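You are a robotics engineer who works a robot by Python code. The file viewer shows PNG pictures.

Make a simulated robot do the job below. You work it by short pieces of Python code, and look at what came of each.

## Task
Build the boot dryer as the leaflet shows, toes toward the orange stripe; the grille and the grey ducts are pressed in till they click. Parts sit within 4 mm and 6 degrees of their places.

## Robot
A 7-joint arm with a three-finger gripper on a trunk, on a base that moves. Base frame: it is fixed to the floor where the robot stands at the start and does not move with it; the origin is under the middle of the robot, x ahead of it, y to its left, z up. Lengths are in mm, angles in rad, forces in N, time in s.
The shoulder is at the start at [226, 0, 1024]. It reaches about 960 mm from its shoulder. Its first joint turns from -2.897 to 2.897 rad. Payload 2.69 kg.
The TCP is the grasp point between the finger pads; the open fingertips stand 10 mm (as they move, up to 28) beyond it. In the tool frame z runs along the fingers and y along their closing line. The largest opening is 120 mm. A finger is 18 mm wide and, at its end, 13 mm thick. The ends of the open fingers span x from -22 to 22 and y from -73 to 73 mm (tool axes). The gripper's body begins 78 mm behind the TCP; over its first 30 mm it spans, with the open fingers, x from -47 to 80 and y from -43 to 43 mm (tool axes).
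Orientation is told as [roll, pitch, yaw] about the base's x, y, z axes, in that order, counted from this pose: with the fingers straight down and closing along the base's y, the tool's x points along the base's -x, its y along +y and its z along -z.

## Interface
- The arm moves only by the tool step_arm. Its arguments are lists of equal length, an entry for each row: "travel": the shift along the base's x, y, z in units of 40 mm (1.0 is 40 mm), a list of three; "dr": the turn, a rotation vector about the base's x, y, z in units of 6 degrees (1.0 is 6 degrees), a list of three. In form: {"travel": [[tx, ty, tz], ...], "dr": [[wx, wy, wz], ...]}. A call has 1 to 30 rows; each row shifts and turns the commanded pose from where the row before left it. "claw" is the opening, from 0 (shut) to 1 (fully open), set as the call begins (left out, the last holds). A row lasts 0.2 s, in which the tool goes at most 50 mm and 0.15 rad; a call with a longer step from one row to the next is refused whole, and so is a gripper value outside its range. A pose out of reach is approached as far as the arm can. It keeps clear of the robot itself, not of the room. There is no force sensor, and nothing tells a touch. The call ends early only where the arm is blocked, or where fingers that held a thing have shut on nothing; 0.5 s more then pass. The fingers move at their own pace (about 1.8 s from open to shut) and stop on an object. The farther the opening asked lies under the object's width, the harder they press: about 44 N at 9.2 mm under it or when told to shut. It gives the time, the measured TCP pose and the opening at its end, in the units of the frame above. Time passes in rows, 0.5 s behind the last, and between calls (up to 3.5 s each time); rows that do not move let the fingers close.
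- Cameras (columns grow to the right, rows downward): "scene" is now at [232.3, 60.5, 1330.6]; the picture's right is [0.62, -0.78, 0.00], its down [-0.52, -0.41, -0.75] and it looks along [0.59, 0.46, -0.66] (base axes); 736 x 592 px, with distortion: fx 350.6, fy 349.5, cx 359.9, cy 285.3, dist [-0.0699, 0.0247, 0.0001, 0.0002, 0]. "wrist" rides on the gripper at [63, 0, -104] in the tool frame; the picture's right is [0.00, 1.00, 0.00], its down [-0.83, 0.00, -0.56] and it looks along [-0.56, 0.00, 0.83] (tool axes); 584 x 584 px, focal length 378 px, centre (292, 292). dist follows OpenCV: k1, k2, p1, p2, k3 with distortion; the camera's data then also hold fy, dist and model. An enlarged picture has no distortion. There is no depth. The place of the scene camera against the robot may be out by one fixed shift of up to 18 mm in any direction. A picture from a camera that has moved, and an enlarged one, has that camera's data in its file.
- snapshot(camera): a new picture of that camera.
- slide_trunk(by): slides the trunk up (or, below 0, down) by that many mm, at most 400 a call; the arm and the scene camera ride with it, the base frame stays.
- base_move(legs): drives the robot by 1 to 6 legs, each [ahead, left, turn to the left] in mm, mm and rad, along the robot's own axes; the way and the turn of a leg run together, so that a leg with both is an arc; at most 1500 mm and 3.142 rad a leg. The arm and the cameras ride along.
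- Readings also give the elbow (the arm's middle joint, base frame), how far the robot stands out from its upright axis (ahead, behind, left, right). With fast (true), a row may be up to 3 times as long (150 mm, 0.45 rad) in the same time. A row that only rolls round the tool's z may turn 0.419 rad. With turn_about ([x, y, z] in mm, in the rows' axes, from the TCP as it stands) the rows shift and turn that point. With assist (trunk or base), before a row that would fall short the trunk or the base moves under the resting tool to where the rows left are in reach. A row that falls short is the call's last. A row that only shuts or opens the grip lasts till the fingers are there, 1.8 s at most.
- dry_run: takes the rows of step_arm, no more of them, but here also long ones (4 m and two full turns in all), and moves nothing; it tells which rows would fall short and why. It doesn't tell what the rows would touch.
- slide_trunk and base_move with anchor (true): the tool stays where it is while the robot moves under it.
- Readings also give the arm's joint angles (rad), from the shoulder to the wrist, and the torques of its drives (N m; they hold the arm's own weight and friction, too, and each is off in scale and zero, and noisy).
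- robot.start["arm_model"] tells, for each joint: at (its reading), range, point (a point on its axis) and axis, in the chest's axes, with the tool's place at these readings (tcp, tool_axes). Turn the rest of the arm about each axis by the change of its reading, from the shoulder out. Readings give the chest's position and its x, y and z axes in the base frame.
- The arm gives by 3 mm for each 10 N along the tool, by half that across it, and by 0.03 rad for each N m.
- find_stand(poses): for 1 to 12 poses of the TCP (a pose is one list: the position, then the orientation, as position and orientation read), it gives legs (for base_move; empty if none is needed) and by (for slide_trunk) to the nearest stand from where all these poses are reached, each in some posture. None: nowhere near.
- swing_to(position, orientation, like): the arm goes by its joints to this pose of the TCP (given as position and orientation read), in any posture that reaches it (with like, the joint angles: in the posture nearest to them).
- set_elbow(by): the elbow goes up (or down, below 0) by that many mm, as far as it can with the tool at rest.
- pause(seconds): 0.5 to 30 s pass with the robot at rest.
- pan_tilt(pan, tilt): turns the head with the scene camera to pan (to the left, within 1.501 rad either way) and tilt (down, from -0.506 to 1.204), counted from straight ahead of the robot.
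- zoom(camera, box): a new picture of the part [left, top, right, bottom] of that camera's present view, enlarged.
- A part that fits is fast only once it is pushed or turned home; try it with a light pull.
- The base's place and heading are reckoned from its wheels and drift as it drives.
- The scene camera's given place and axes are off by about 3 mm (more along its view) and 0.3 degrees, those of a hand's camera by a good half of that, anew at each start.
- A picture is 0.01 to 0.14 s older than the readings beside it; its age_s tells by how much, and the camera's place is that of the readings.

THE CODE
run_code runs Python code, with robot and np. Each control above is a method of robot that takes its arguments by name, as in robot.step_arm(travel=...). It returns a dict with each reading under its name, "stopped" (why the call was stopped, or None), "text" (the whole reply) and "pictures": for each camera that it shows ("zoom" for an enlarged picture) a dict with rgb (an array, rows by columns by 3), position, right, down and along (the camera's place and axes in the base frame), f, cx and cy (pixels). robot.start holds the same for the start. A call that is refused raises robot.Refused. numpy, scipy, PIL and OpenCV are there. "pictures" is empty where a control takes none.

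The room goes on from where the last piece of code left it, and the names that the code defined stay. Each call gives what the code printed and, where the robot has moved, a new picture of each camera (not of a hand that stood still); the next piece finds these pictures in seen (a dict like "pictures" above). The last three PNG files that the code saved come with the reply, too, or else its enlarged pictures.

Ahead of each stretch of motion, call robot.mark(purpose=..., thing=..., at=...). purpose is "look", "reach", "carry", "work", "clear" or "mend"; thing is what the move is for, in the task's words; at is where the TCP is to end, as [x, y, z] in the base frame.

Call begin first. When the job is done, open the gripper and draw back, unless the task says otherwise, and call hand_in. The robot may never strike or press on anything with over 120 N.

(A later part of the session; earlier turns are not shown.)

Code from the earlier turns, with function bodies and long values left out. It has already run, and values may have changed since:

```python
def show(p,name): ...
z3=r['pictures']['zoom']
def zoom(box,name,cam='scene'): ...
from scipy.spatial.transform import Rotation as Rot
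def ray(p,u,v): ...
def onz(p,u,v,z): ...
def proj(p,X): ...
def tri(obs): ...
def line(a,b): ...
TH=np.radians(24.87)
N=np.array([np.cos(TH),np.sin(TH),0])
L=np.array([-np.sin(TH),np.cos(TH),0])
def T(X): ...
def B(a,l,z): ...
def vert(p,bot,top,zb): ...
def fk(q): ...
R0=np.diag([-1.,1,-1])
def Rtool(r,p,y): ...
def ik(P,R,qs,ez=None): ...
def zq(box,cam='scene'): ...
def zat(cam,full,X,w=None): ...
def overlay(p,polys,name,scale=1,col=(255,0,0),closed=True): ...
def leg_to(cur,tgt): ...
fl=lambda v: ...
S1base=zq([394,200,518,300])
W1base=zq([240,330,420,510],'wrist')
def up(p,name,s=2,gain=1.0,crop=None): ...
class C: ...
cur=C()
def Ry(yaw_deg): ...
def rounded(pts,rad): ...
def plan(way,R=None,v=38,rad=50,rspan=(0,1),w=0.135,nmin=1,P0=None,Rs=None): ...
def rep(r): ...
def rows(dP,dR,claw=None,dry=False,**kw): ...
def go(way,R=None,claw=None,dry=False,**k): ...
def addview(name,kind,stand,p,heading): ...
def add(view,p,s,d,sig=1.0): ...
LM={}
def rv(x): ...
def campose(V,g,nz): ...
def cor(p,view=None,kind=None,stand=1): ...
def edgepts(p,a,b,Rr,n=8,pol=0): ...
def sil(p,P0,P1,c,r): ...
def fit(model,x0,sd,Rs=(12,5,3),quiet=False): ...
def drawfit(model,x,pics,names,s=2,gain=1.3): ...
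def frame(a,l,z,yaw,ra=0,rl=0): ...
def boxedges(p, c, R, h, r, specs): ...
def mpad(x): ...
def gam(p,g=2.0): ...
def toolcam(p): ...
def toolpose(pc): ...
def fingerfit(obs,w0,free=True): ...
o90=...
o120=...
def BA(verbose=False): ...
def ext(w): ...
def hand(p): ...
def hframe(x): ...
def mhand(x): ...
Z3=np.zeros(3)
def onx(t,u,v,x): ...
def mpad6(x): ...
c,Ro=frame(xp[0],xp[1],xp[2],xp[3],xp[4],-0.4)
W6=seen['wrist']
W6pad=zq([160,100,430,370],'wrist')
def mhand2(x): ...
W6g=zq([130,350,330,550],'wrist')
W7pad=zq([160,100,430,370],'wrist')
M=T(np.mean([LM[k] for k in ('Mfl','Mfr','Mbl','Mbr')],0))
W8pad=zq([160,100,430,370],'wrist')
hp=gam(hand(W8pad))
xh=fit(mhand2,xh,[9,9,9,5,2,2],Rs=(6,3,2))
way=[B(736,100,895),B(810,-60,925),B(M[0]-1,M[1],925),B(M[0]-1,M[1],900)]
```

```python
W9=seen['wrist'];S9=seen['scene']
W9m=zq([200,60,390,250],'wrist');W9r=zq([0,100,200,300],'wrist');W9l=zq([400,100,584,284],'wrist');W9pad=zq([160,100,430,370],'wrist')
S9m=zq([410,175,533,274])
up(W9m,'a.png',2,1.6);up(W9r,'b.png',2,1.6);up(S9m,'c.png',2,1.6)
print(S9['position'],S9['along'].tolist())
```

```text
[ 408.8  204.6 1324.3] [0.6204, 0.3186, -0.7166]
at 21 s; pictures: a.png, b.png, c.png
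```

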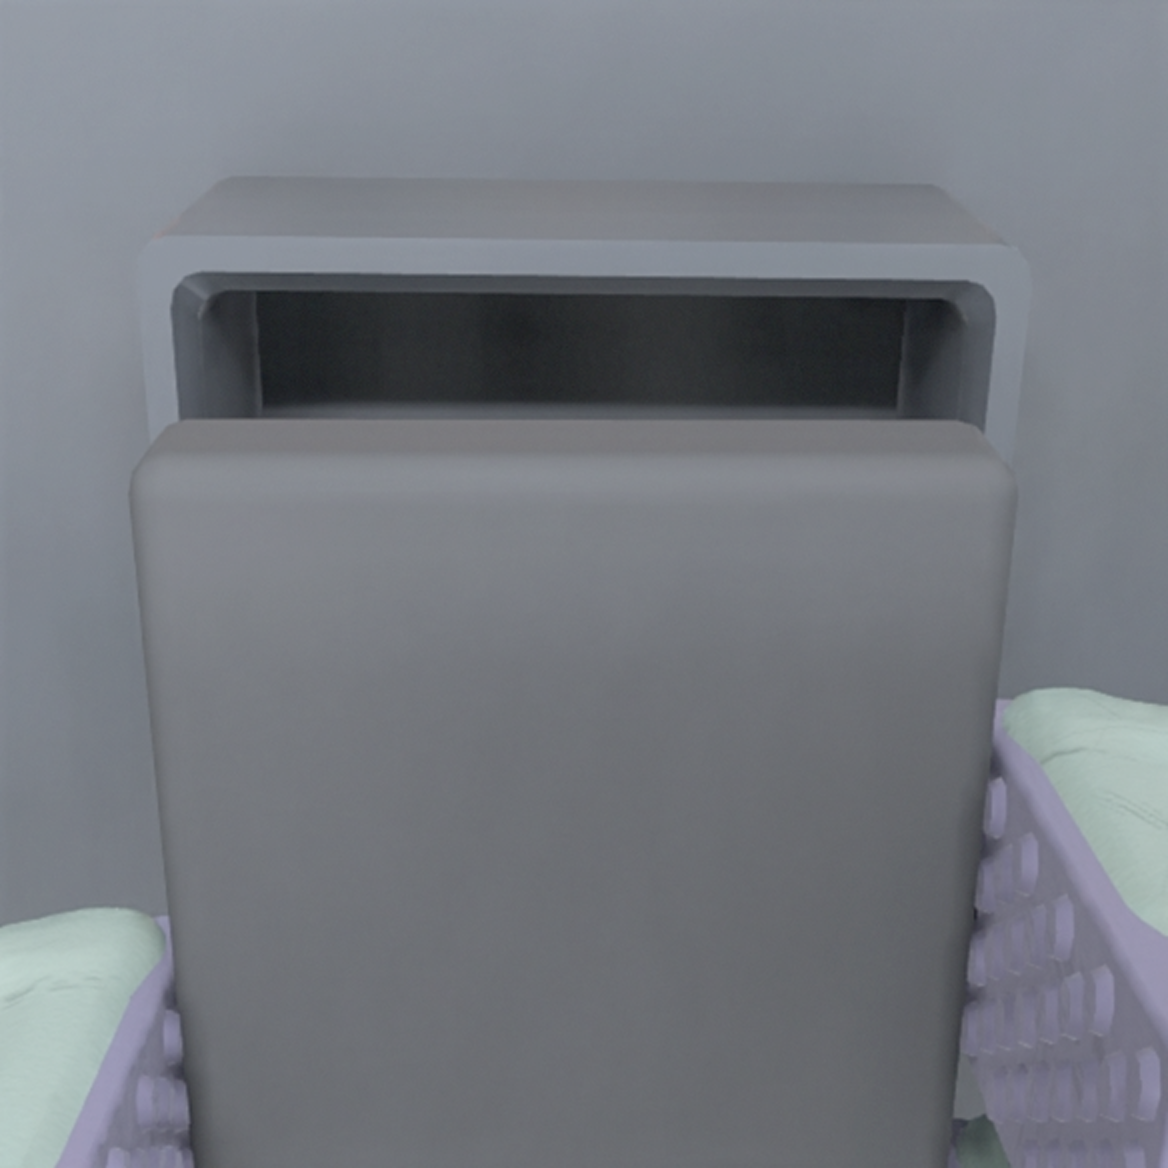

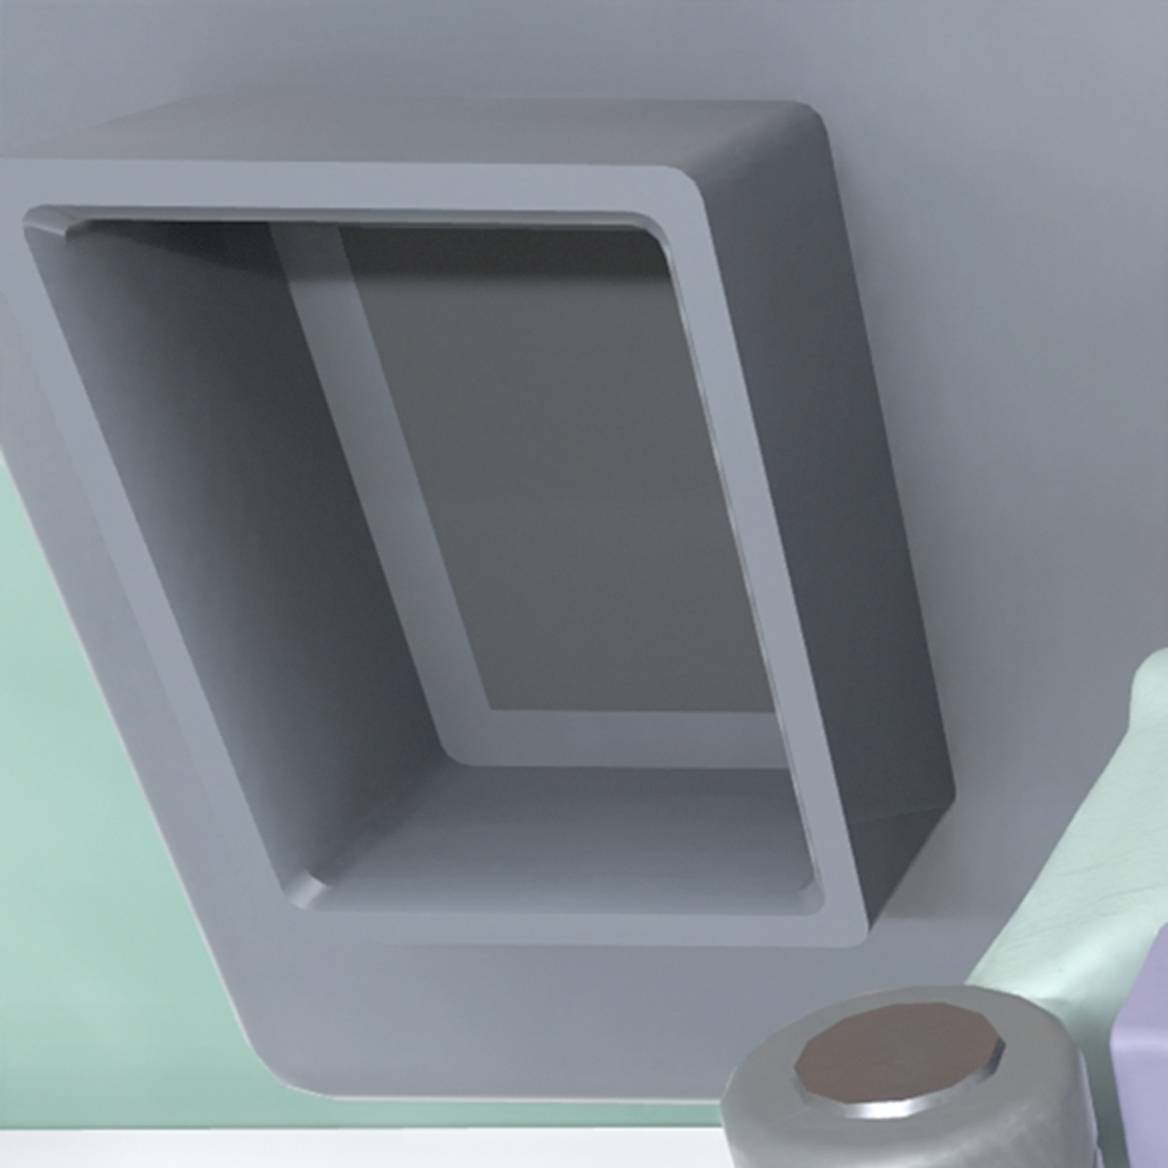

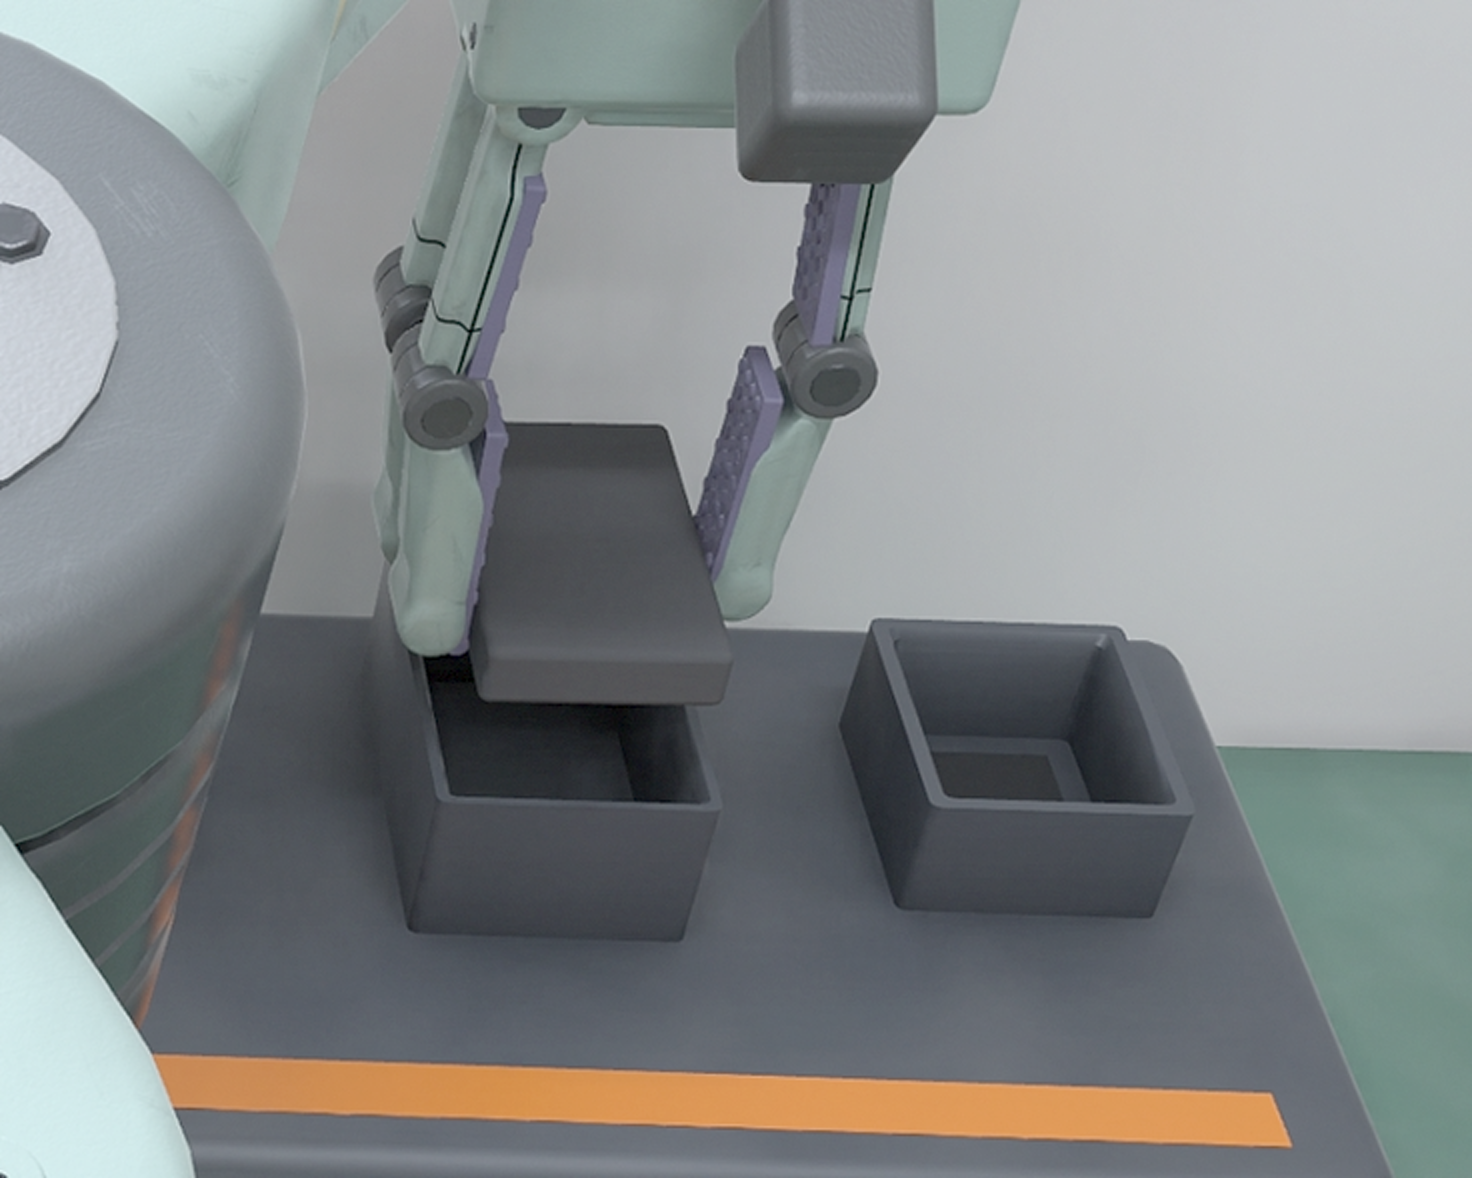

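```python
def moved(p,d,piv):
    q=dict(p);Q=rv(np.radians(d[3:6]));q['position']=Q@(p['position']-piv)+piv+d[:3]
    for k in ('right','down','along'): q[k]=Q@p[k]
    q['base']=p.get('base',p);return q
def rect(p,c,R,ha,hl,sides):
    # sides: dict F,B,L,R -> (t0,t1)
    out=[]
    for s in sides:
        k=s[0];t0,t1=(s[1],s[2]) if len(s)>1 else (-.85,.85)
        if k in 'FB': sg=-1 if k=='F' else 1; v=np.array([[sg*ha,t0*hl,0],[sg*ha,t1*hl,0]])
        else: sg=1 if k=='L' else -1; v=np.array([[t0*ha,sg*hl,0],[t1*ha,sg*hl,0]])
        P=v@R.T+c;out.append((p,P[0],P[1]))
    return out
def drawfit(model,x,pics,names,s=2,gain=1.0):
    for p,nm in zip(pics,names):
        ms=[m for m in model(x) if m[0] is p or m[0].get('base') is p]
        q=dict(ms[0][0]);q['rgb']=255*(np.asarray(p['rgb'])/255.)**(1/gain)
        overlay(q,[np.array([m[1],m[2]]) for m in ms],nm,s,closed=False)
addview('W9','w',1,W9,0.421)
add('W9',W9m,2,dict(Mfr=(135,234),Mfl=(1032,245)),2);add('W9',W9r,2,dict(Rfl=(694,166),Rbl=(873,948),Rbr=(265,943)),2)
add('W9',W9r,2,dict(kn9=(900,1052)),2);add('S',S9m,2,dict(kn9=(835,384.5)),1)
BA()
pS=gam(cor(S1base,'S'));pW=gam(cor(W1base,'W1'));p0=gam(cor(z3,'S0'))
pm,pr,pl=[gam(cor(p,'W9')) for p in (W9m,W9r,W9l)]
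piv=toolpose(pm)[0]
def dryer(x):
    c,R=frame(*x[:4]);Ma,Ml,t,da,dl,dz,Sa,Sl,t2=x[4:13]
    return c,R,c+R@[da,dl,dz],c+R@[da,-dl,dz]
def mdry(x):
    c,R,cl,cr=dryer(x);Ma,Ml,t,da,dl,dz,Sa,Sl,t2=x[4:13];d=x[13:19]
    m,r_,l_=[moved(p,d,piv) for p in (pm,pr,pl)]
    E=rect(pS,c,R,Ma/2,Ml/2,'FBLR')+rect(pS,cl,R,Sa/2,Sl/2,'FB')+rect(pS,cr,R,Sa/2,Sl/2,'FBL')
    E+=rect(pS,c,R,Ma/2-t,Ml/2-t,'LR')+rect(pS,cl,R,Sa/2-t2,Sl/2-t2,'FLR')+rect(pS,cr,R,Sa/2-t2,Sl/2-t2,'FLR')
    E+=rect(pW,c,R,Ma/2,Ml/2,'F')+rect(pW,cl,R,Sa/2,Sl/2,'FBR')+rect(pW,cr,R,Sa/2,Sl/2,'FB')
    E+=rect(m,c,R,Ma/2,Ml/2,['F',('L',-.93,-.72)])+rect(m,c,R,Ma/2-t,Ml/2-t,['F',('L',-.93,-.8),('R',-.93,-.8)])
    E+=rect(r_,cr,R,Sa/2,Sl/2,'FL')+rect(r_,cr,R,Sa/2-t2,Sl/2-t2,'FBLR')
    E+=rect(l_,cl,R,Sa/2,Sl/2,['F',('R',-.85,.3)])+rect(l_,cl,R,Sa/2-t2,Sl/2-t2,['F','L',('R',-.85,.3),('B',-.2,.85)])
    return E
M=T(np.mean([LM[k] for k in ('Mfl','Mfr','Mbl','Mbr')],0));print(M)
xd=fit(mdry,list(M)+[-0.65,82,52,2,-0.4,92.3,-6.3,59,49,2.5]+[0]*6,[3,3,3,1,2,2,1,1,2,1,2,2,1,1,1,1,.08,.08,.08],Rs=(4,3,2))
drawfit(mdry,xd,[pS,pm,pl],['a.png','b.png','c.png'])
```

```text
rms 0.36 bad []
g [-0.4   1.61  3.84 -0.99  2.21  0.65 -0.76 -0.87  3.17 -1.71  3.45  0.82
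 10.37  7.62 -1.54 -0.8  -0.21 -4.03  4.96  3.22  0.    0.    0.  ]
S0 [-0.    0.    0.06  0.2   0.59  0.01]
S [ 0.01  0.02 -0.07 -0.41 -0.5  -0.09]
W1 [-0.43  0.03  0.07  0.06  0.36 -0.01]
W2 [-0.06  0.03  0.94  0.06 -0.81  0.36]
W3 [-0.06 -0.01 -0.09 -0.03  0.04  0.02]
W5 [ 0.56 -0.18 -0.18  0.15  0.12 -0.27]
W6 [-0.05 -0.28 -0.23 -0.24 -0.07  0.12]
W9 [ 0.04  0.35 -0.36  0.16  0.04 -0.12]
[1102.21 -170.12  852.24]
x [1101.88 -170.06  852.44   -0.73   81.92   51.88    1.88   -0.09   91.76
   -6.4    58.86   48.73    3.04   -0.36   -0.24   -0.42   -0.08   -0.02
    0.04] 
 edges [(6, 0.0), (8, -0.2), (8, -0.5), (8, -0.2), (8, -0.2), (8, -0.2), (8, 0.0), (8, -0.0), (8, -0.1), (8, 0.9), (8, -0.2), (8, -0.3), (8, 1.1), (8, -0.3), (8, -0.0), (8, 0.2), (8, 0.5), (7, 0.2), (8, 0.0), (8, 0.0), (7, 0.1), (8, 0.5), (8, 0.2), (8, 0.1), (8, 0.0), (8, 0.0), (8, -0.0), (8, 0.2), (8, 0.7), (8, -1.0), (8, -0.8), (8, -0.0), (8, 0.9), (8, -0.1), (8, 0.8), (8, 1.0), (8, -0.8), (8, -0.1), (8, -1.0), (8, -0.0)]
at 21 s; pictures: a.png, b.png, c.png
```

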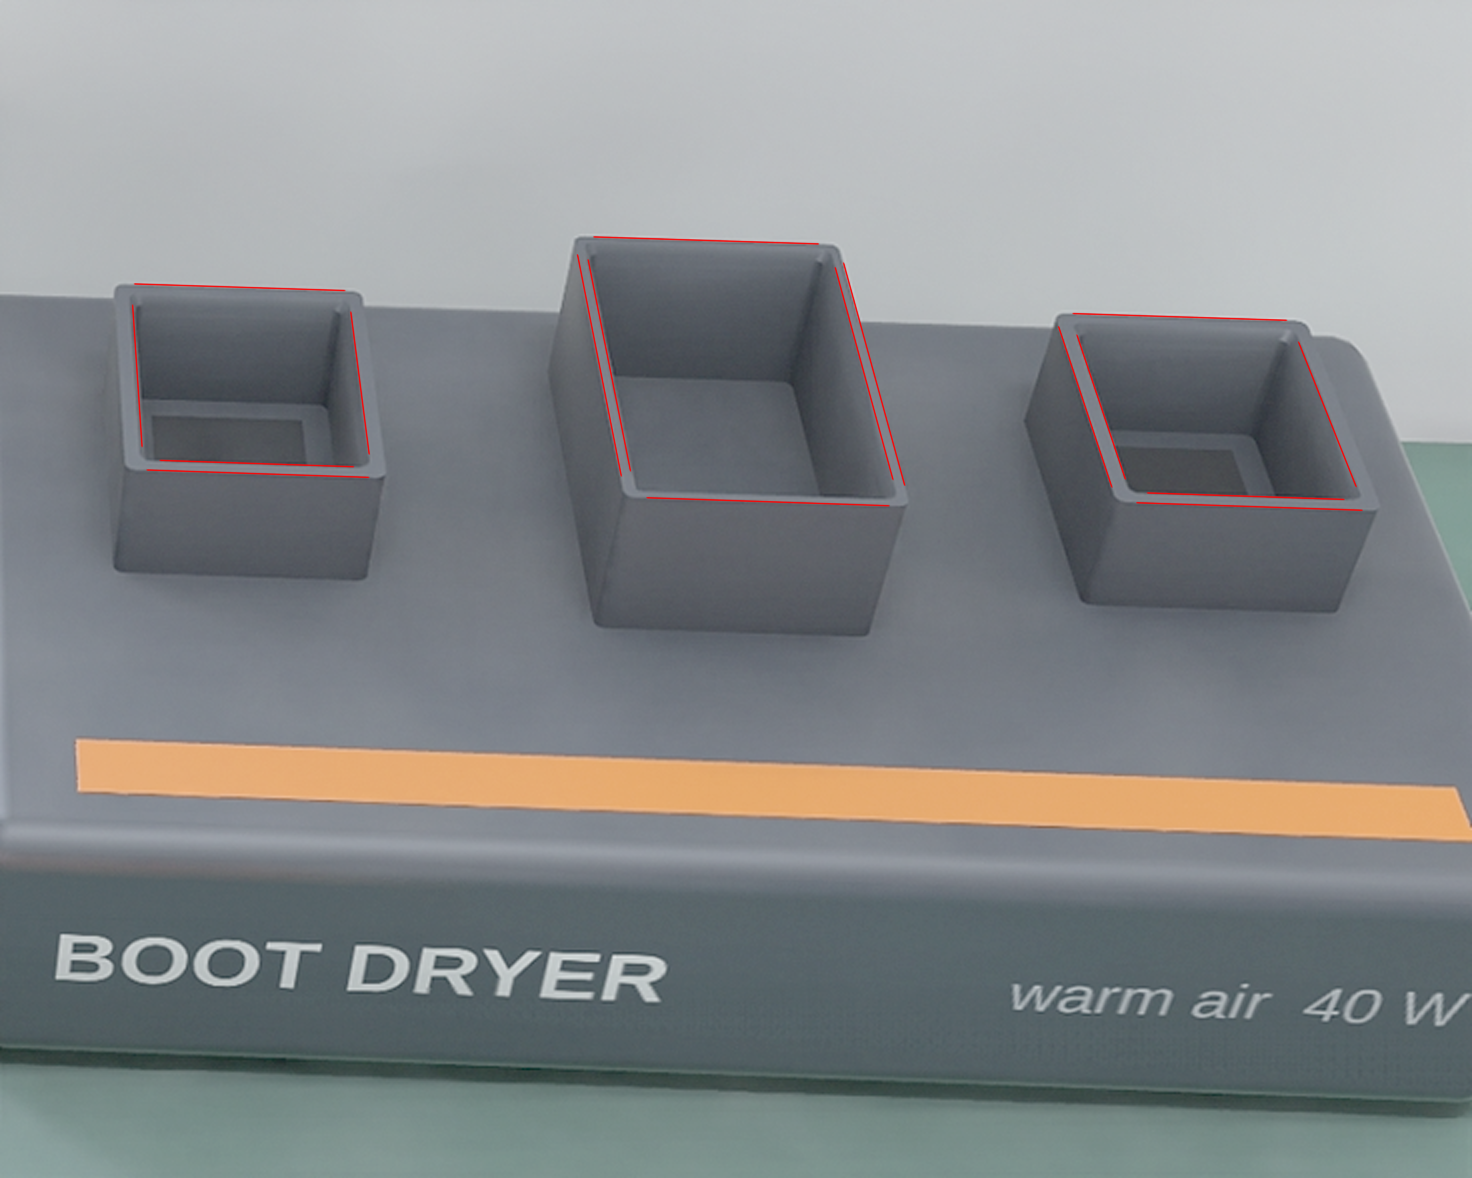

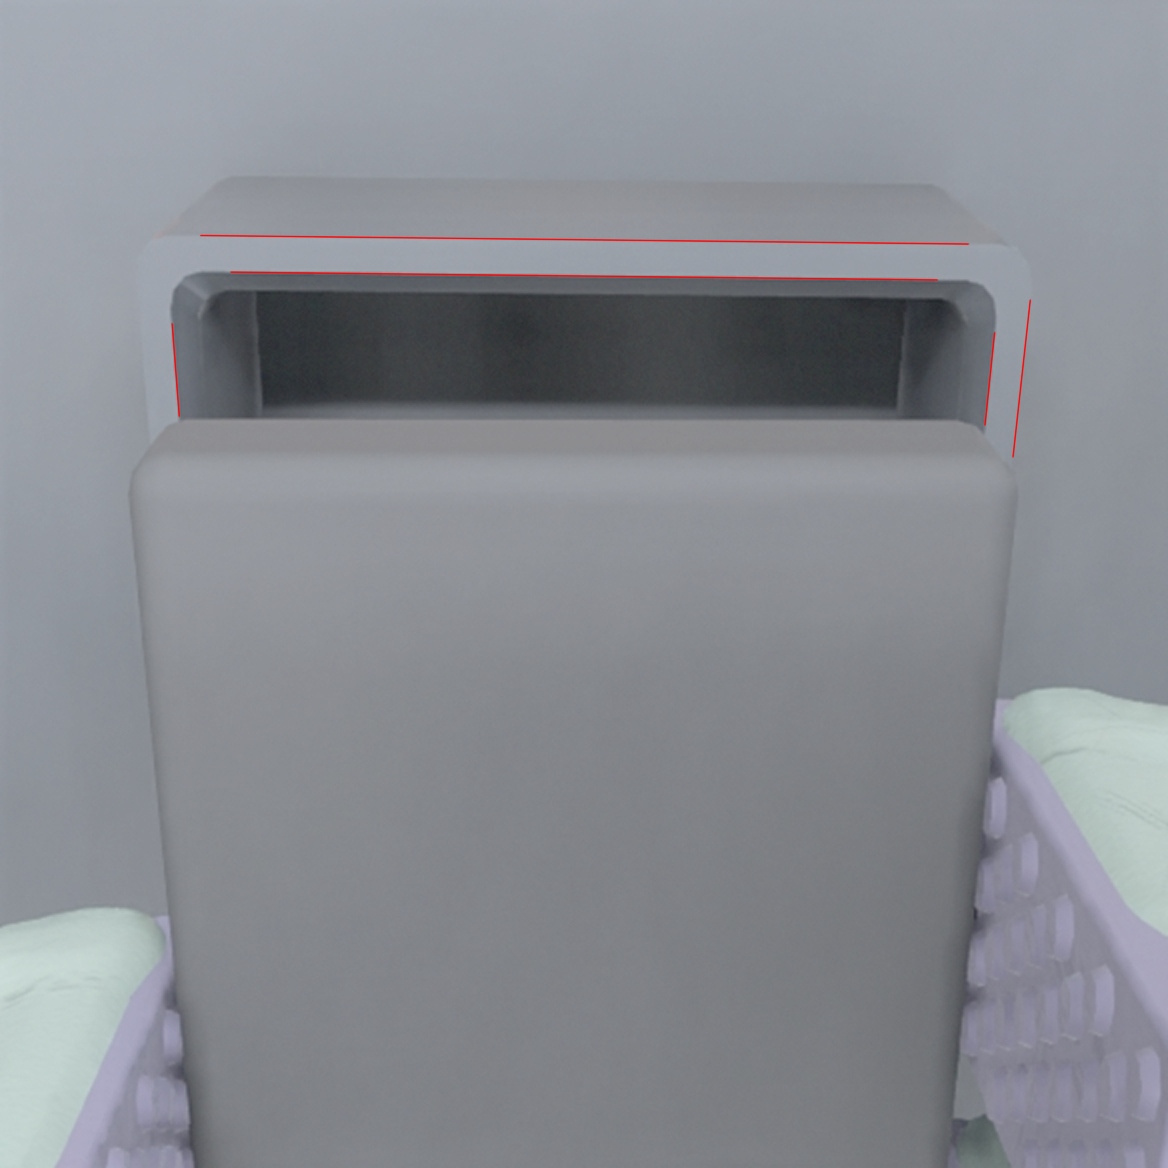

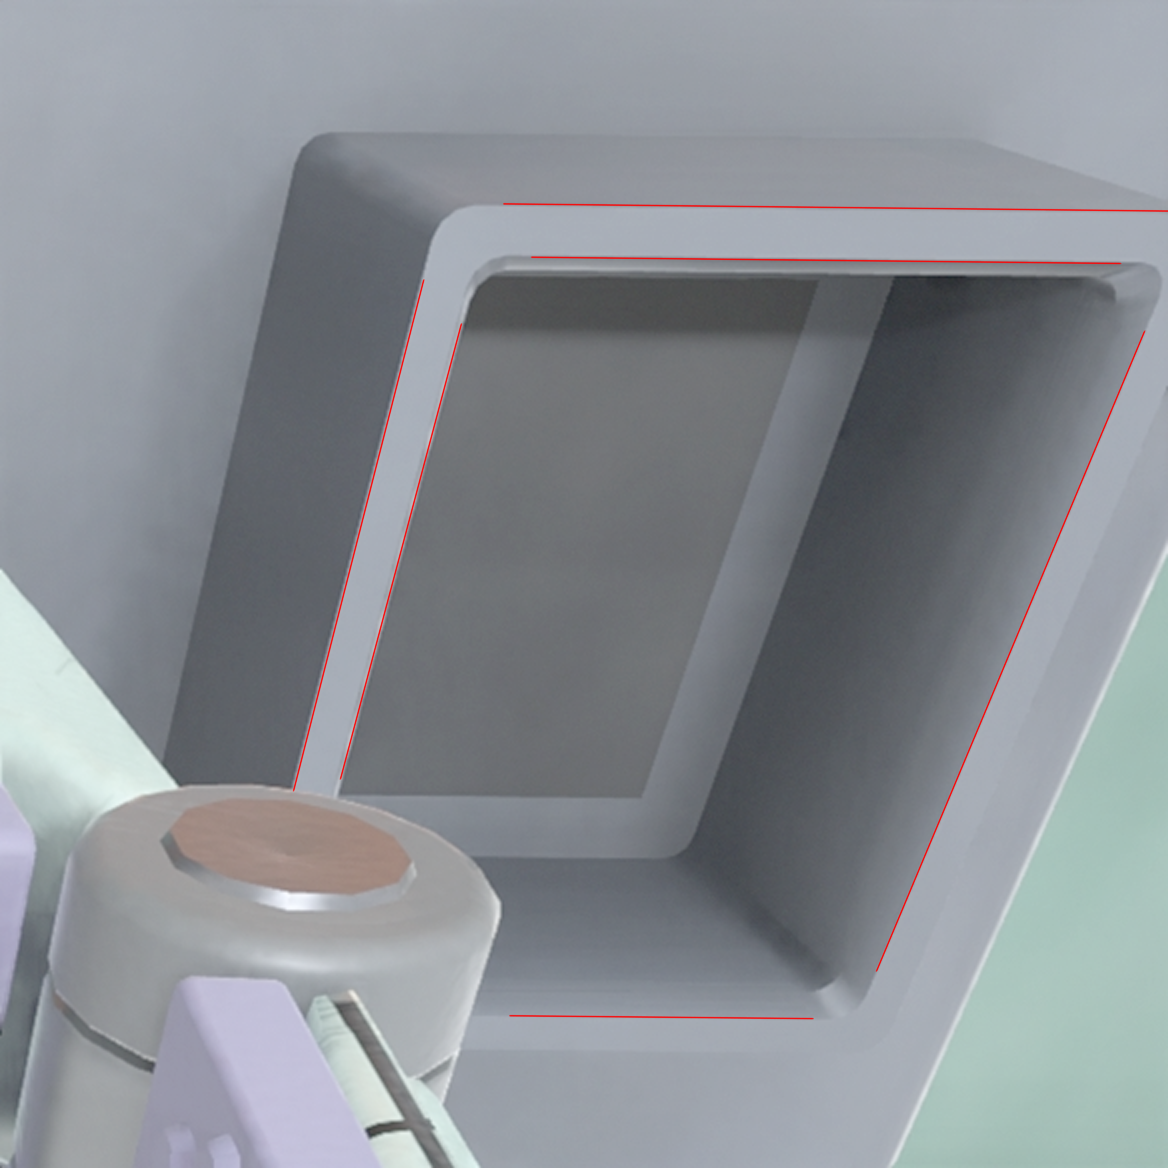

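```python
XD=xd[:13].copy()
pp=moved(gam(cor(W9pad,'W9')),xd[13:19],piv);ps=gam(cor(S9m,'S'))
def mS(x):
    c,R,cl,cr=dryer(XD);Ma,Ml,t,da,dl,dz,Sa,Sl,t2=XD[4:13];q=moved(ps,np.r_[x[0]*L+[0,0,x[1]],0,0,0],Z3)
    return rect(q,c,R,Ma/2,Ml/2,'F')+rect(q,cr,R,Sa/2,Sl/2,'FBL')+rect(q,cr,R,Sa/2-t2,Sl/2-t2,'FLR')
xs=fit(mS,[0,0],[3,3],Rs=(4,2));ps=moved(ps,np.r_[xs[0]*L+[0,0,xs[1]],0,0,0],Z3)
def mp(x):
    c,R=frame(*x[:6]);h=[37,22,6]
    return boxedges(pp,c,R,h,1.5,[(1,1,1),(1,-1,-1),(0,1,1,-.9,-.5),(0,-1,1,-.9,-.2),(0,1,1,.5,.9),(0,-1,1,.6,.9)])+boxedges(ps,c,R,h,1.5,[(1,1,1,-.9,.4),(1,-1,-1,-.6,.9),(0,-1,1,.3,.9)])
Pt,Rt=toolpose(pp);print('tool',T(Pt),'cmd',T(cur.P),np.degrees(T(Rot.from_matrix(Rt@cur.R.T).as_rotvec())))
c0_=T(Pt+Rt@R0@np.array([xh[0],xh[1],xh[2]-6]));print(c0_)
xq=fit(mp,list(c0_)+[-0.3,0,0],[3,3,3,2,1,1],Rs=(4,2))
drawfit(mp,xq,[pp,ps],['a.png','b.png'],s=1)
print('offset',XD[:4]-xq[:4])
```

```text
x [-0.35 -0.28] 
 edges [(8, 1.2), (7, -1.9), 0, (8, -0.2), 0, (8, 0.0), (8, 0.5)]
tool [1103.59 -170.57  899.61] cmd [1102.7  -170.03  900.  ] [-0.2   0.02  0.5 ]
[1104.45 -170.51  874.95]
x [1104.17 -170.49  875.61   -0.36   -0.46   -0.1 ] 
 edges [(8, 0.2), (8, -0.0), (7, 0.0), (7, 0.0), (8, 0.2), (8, -0.3), (8, -0.3), (8, -0.0), (8, 0.5)]
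offset [ -2.29   0.42 -23.17  -0.37]
at 21 s; pictures: a.png, b.png
```

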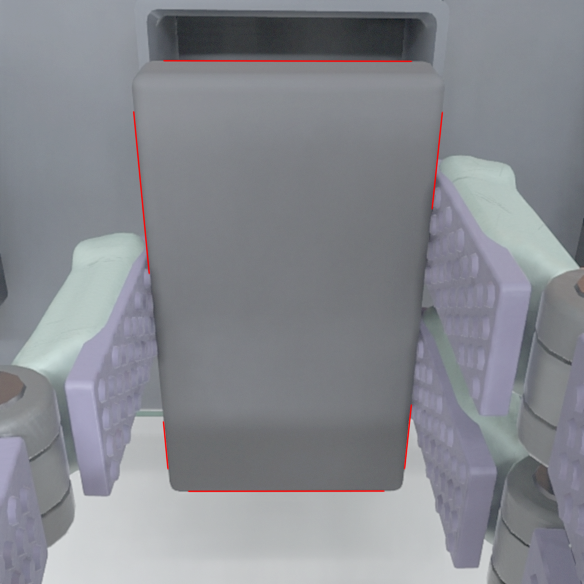

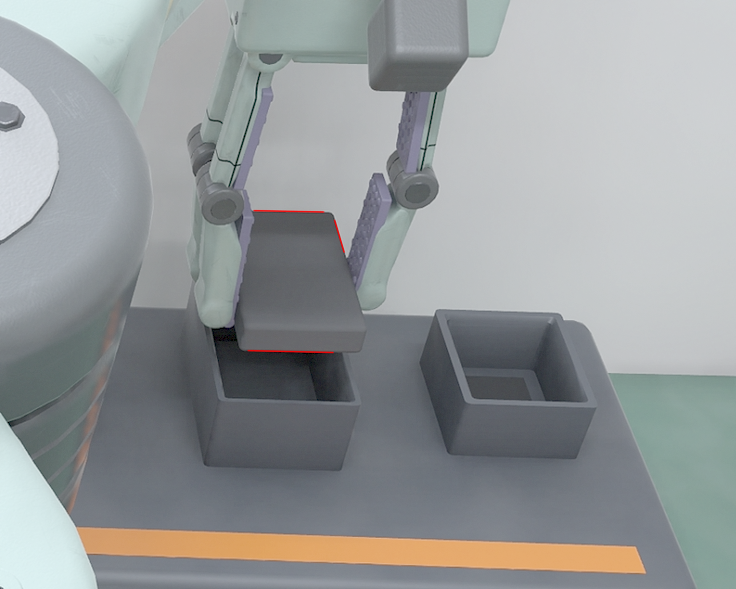

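```python
def delta(da,dl,dz): return da*N+dl*L+np.array([0,0,dz])
def turned(ra=0,rl=0,rz=0): return rv(np.radians(delta(ra,rl,rz)))@cur.R
r=go([cur.P+delta(-2.3,0.4,-8),cur.P+delta(-2.3,0.4,-19.2)],turned(0.3,0,-0.35),v=7,rad=4,rspan=(0,.5))
Wa=[zq(b,'wrist') for b in ([160,100,430,370],[0,120,200,320],[400,120,584,304])]
Sa_=zq([410,175,533,274])
up(Wa[0],'a.png',2,1.6);up(Sa_,'b.png',2,1.6)
```

```text
t 22.5 stopped None | T [1099.92 -169.5   881.7 ] cmd [1100.4  -169.63  880.8 ] rot err(deg) [ 0.1  -0.12  0.19] open 44.0 
 q [-0.122, 1.724, 1.599, 0.742, 1.454, 1.669, 2.524] tau [0.16, 22.29, -5.43, -2.01, -0.02, -0.05, 0.07] elbow [ 792.56   12.98 1076.9 ] chest z 1023.7
at 23 s; pictures: scene, wrist, a.png, b.png
```

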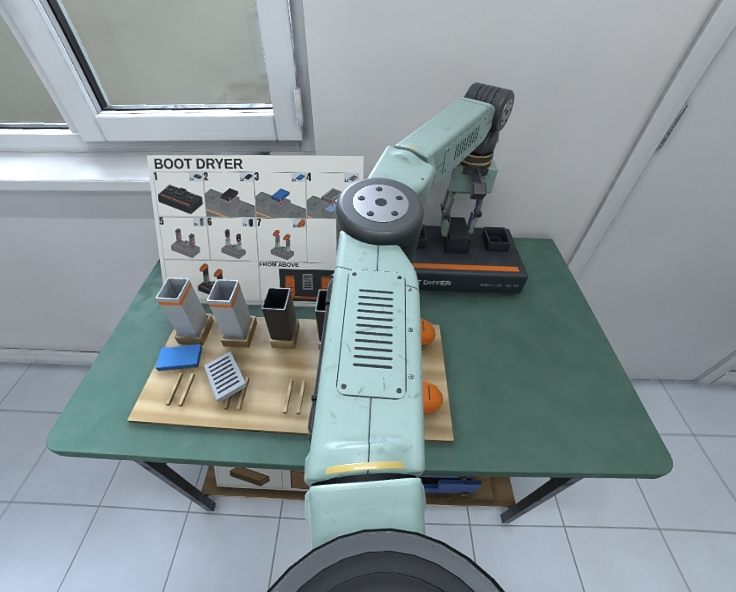

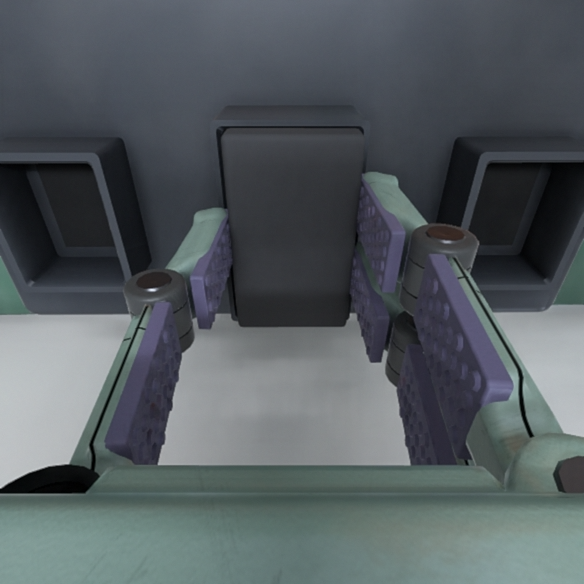

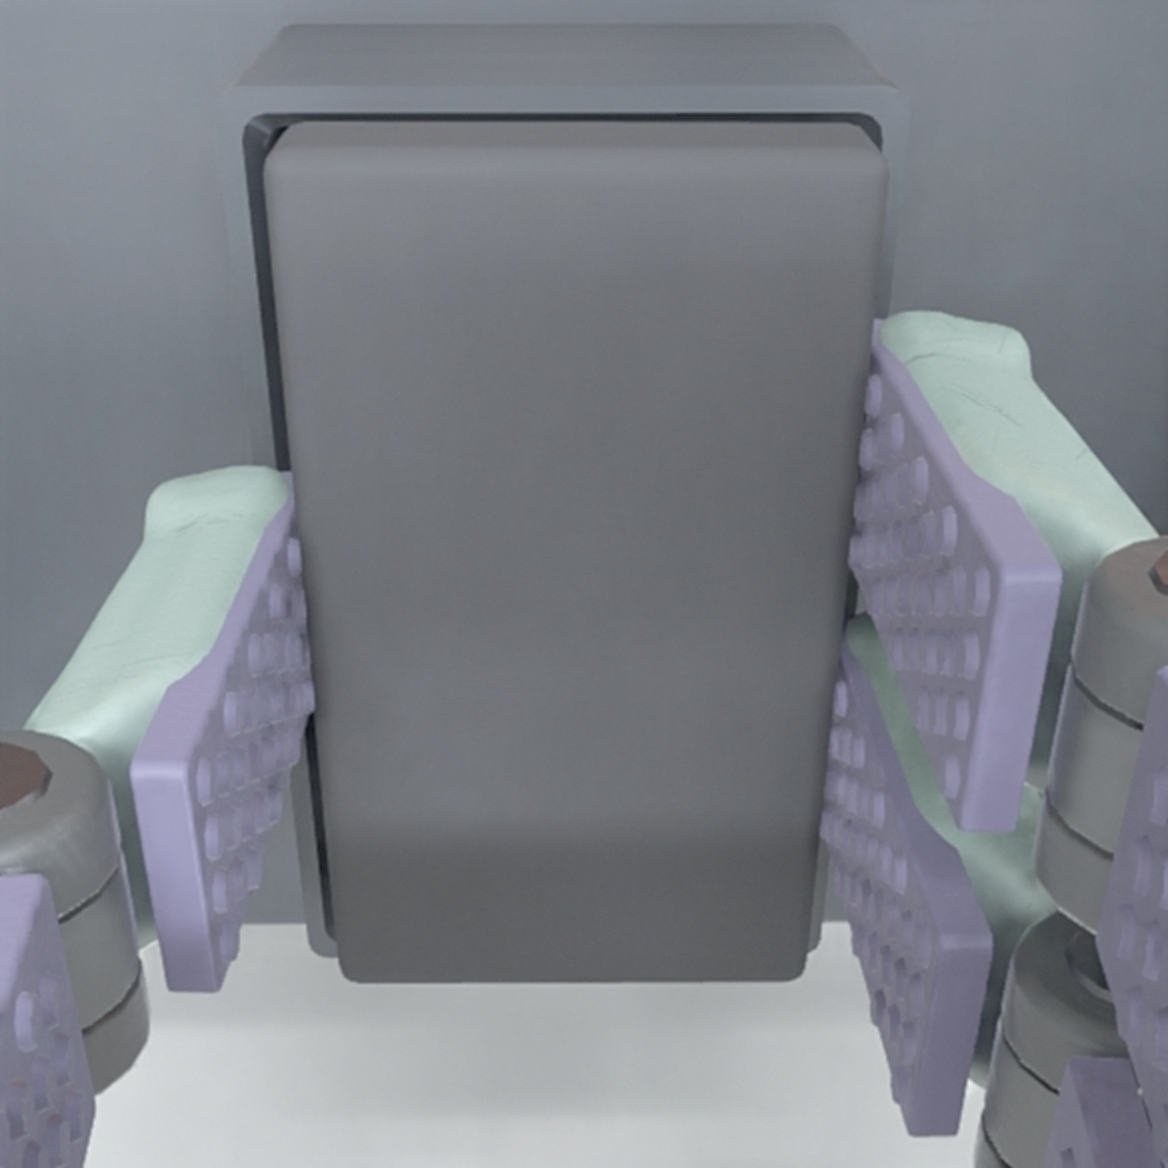

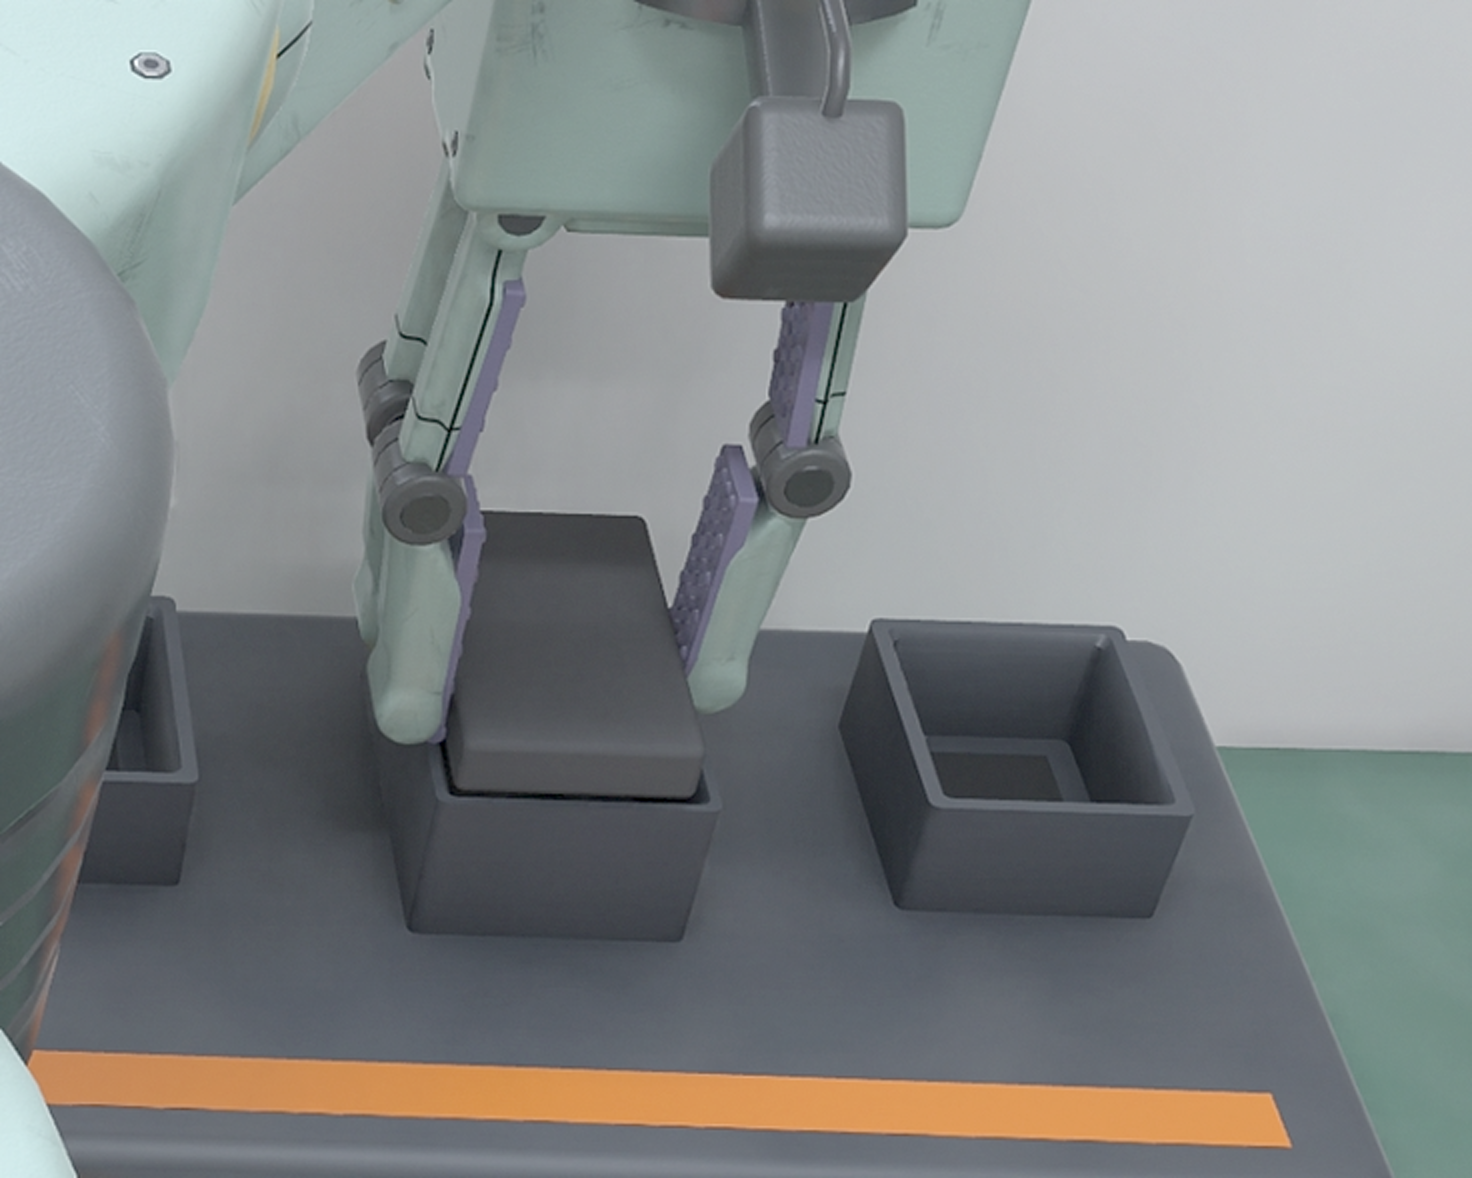

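```python
def locw(pics,specs,stand=1,Rs=(9,4,2),sd=[2,2,2,.08,.08,.2],x0=None,draw=None):
    ps_=[gam(cor(p,kind='w',stand=stand)) for p in pics];piv=toolpose(ps_[0])[0]
    c,R,cl,cr=dryer(XD);Ma,Ml,t,da,dl,dz,Sa,Sl,t2=XD[4:13]
    G={'Mo':(c,Ma/2,Ml/2),'Mi':(c,Ma/2-t,Ml/2-t),'Lo':(cl,Sa/2,Sl/2),'Li':(cl,Sa/2-t2,Sl/2-t2),'Ro':(cr,Sa/2,Sl/2),'Ri':(cr,Sa/2-t2,Sl/2-t2)}
    def m(x):
        E=[]
        for p,sp in zip(ps_,specs):
            q=moved(p,x,piv)
            for k,s in sp.items(): E+=rect(q,G[k][0],R,G[k][1],G[k][2],s)
        return E
    if x0 is None: x0=np.r_[(cur.P-piv)*0.6,0,0,0]
    x=fit(m,x0,sd,Rs=Rs)
    if draw: drawfit(m,x,ps_[:len(draw)],draw,s=1)
    out=[moved(p,x,piv) for p in ps_]
    for o in out: o.pop('base')
    Pt,Rt=toolpose(out[0]);print('tool',T(Pt),'cmd',T(cur.P),'rot',np.degrees(T(Rot.from_matrix(Rt@cur.R.T).as_rotvec())))
    return out,Pt,Rt
def angs(R):
    e=Rot.from_matrix(rv([0,0,-TH])@R).as_euler('ZYX',degrees=True);return np.array([e[0],e[2],e[1]])
o,Pt,Rt=locw(Wa,[dict(Mi=['F',('R',-.9,-.4)],Mo=['F']),dict(Ro='FL',Ri='FB'),dict(Lo=['F',('R',-.85,0)],Li=['F',('B',0,.85)])],draw=['a.png','b.png','c.png'])
c_=T(Pt+Rt@R0@np.array([0.75,0.12,-24.4]));print(c_,XD[:3]-c_,angs(Rt@R0@hframe(xh)[1]))
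```

```text
x [-0.63  0.03  0.91 -0.    0.05  0.02] 
 edges [(8, -0.1), (8, 0.0), (8, -0.1), (6, 0.4), (8, -0.3), (6, -1.1), (8, 0.6), (6, 1.0), (8, 0.2), (7, -0.8), (8, 0.2)]
tool [1099.6  -169.5   882.15] cmd [1100.4  -169.63  880.8 ] rot [ 0.04 -0.09  0.28]
[1100.39 -169.25  857.75] [ 1.49 -0.82 -5.31] [-0.86 -0.09 -0.65]
at 23 s; pictures: a.png, b.png, c.png
```

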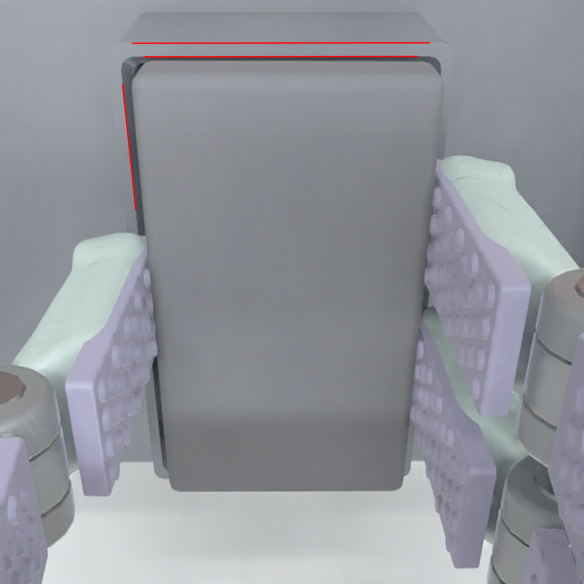

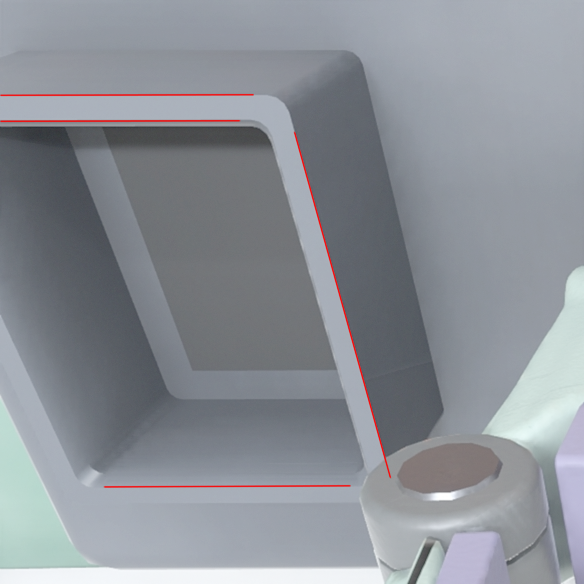

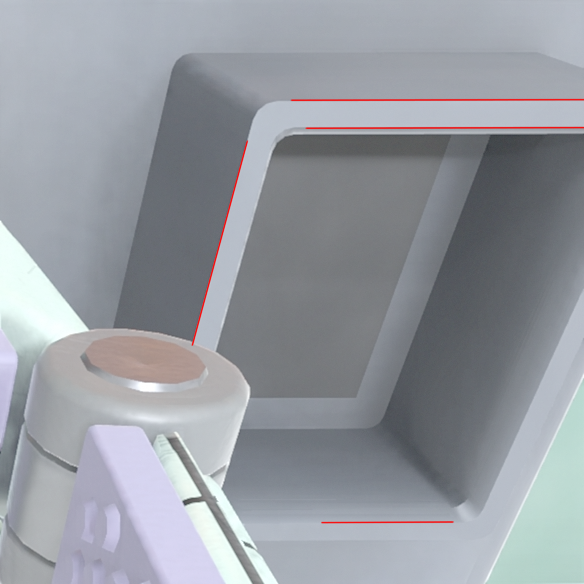

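```python
r=rows([delta(1.1,-0.6,-0.6),delta(0,0,-1.0)],[Z3,Z3])
Wa=[zq(b,'wrist') for b in ([160,100,430,370],[0,120,200,320],[400,120,584,304])]
SPM=[dict(Mi=['F',('R',-.9,-.4)],Mo=['F']),dict(Ro='FL',Ri='FB'),dict(Lo=['F',('R',-.85,0)],Li=['F',('B',0,.85)])]
o,Pt,Rt=locw(Wa,SPM)
c_=T(Pt+Rt@R0@np.array([0.75,0.12,-24.4]));print(c_,XD[:3]-c_,angs(Rt@R0@hframe(xh)[1]))
up(Wa[0],'a.png',1,1.6)
```

```text
t 23.0 stopped None | T [1101.77 -170.03  882.4 ] cmd [1101.5  -170.23  879.2 ] rot err(deg) [0.16 0.11 0.13] open 44.0 
 q [-0.115, 1.723, 1.599, 0.728, 1.452, 1.67, 2.529] tau [-0.08, 21.0, -4.83, -1.14, 0.12, -0.63, -0.02] elbow [ 791.68    9.42 1079.7 ] chest z 1023.8
x [-0.73 -0.34 -0.31 -0.01  0.07  0.01] 
 edges [(8, -0.0), (8, -0.0), (8, -0.3), (6, 0.5), (8, -0.3), (6, -1.0), (8, 0.6), (6, 0.7), (8, 0.3), (7, -0.8), (8, 0.4)]
tool [1100.19 -169.63  882.17] cmd [1101.5  -170.23  879.2 ] rot [-0.02 -0.01  0.4 ]
[1100.95 -169.4   857.78] [ 0.93 -0.66 -5.33] [-0.74 -0.15 -0.58]
at 23 s; pictures: scene, wrist, a.png
```

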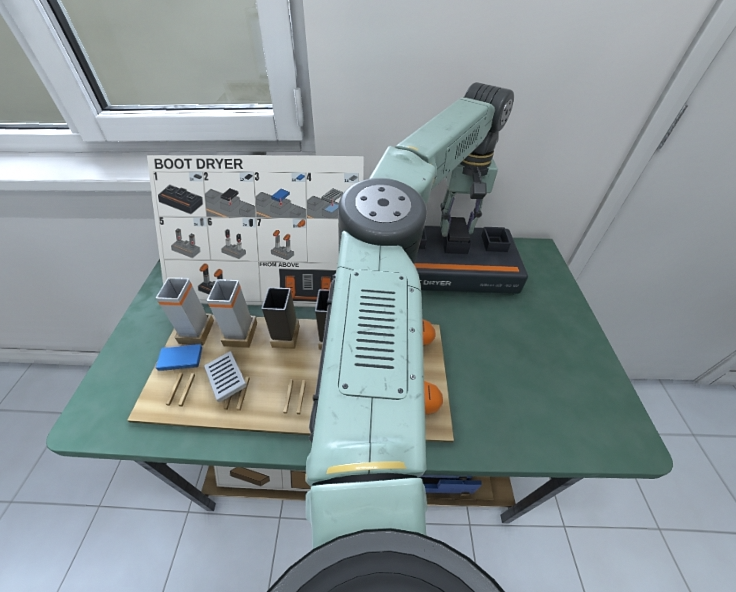

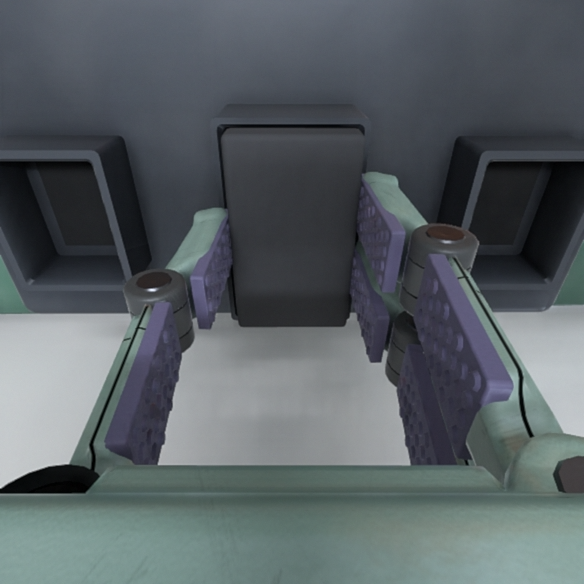

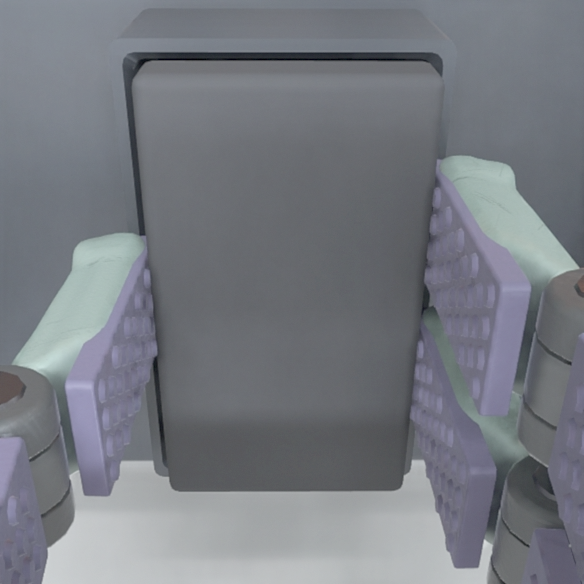

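```python
hp=gam(hand(Wa[0]))
def mhand3(x):
    c,R=hframe(x);c=c-R[:,2]*6
    return boxedges(hp,c,R,[37,22,6],1.5,[(1,1,1),(1,-1,-1),(0,1,1,-.9,-.5),(0,-1,1,-.9,-.2),(0,1,1,.5,.9),(0,-1,1,.6,.9)])
x_=fit(mhand3,xh,[9,9,9,5,1,1],Rs=(3,2))
Sb=zq([420,200,490,256]);up(Sb,'b.png',2,1.8)
r=rows([delta(0,0,2.8)],[Z3])
Wa=[zq(b,'wrist') for b in ([160,100,430,370],[0,120,200,320],[400,120,584,304])]
o,Pt,Rt=locw(Wa,SPM)
c_=T(Pt+Rt@R0@np.array([0.75,0.12,-24.4]));print(c_,XD[:3]-c_,angs(Rt@R0@hframe(xh)[1]))
up(Wa[0],'a.png',1,1.6)
```

```text
x [  0.46   0.21 -17.87  -0.21  -0.47  -0.28] 
 edges [(8, -0.0), (8, 0.1), (4, -0.1), (7, 0.1), (8, -0.1), (7, 0.2)]
t 23.5 stopped None | T [1101.77 -170.03  882.4 ] cmd [1101.5  -170.23  882.  ] rot err(deg) [ 0.16 -0.01  0.13] open 44.0 
 q [-0.119, 1.724, 1.599, 0.735, 1.452, 1.67, 2.525] tau [0.09, 23.63, -5.7, -1.74, -0.06, 0.13, 0.11] elbow [ 791.96   13.59 1078.1 ] chest z 1023.6
x [-0.76 -0.29 -0.28 -0.    0.05  0.02] 
 edges [(8, -0.0), (8, -0.2), (8, -0.1), (6, 0.5), (8, -0.2), (6, -1.0), (8, 0.6), (6, 0.7), (8, 0.3), (7, -1.0), (8, 0.3)]
tool [1100.16 -169.64  882.17] cmd [1101.5  -170.23  882.  ] rot [-0.03 -0.09  0.42]
[1100.95 -169.41  857.77] [ 0.93 -0.66 -5.33] [-0.72 -0.15 -0.66]
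at 24 s; pictures: scene, wrist, b.png, a.png
```

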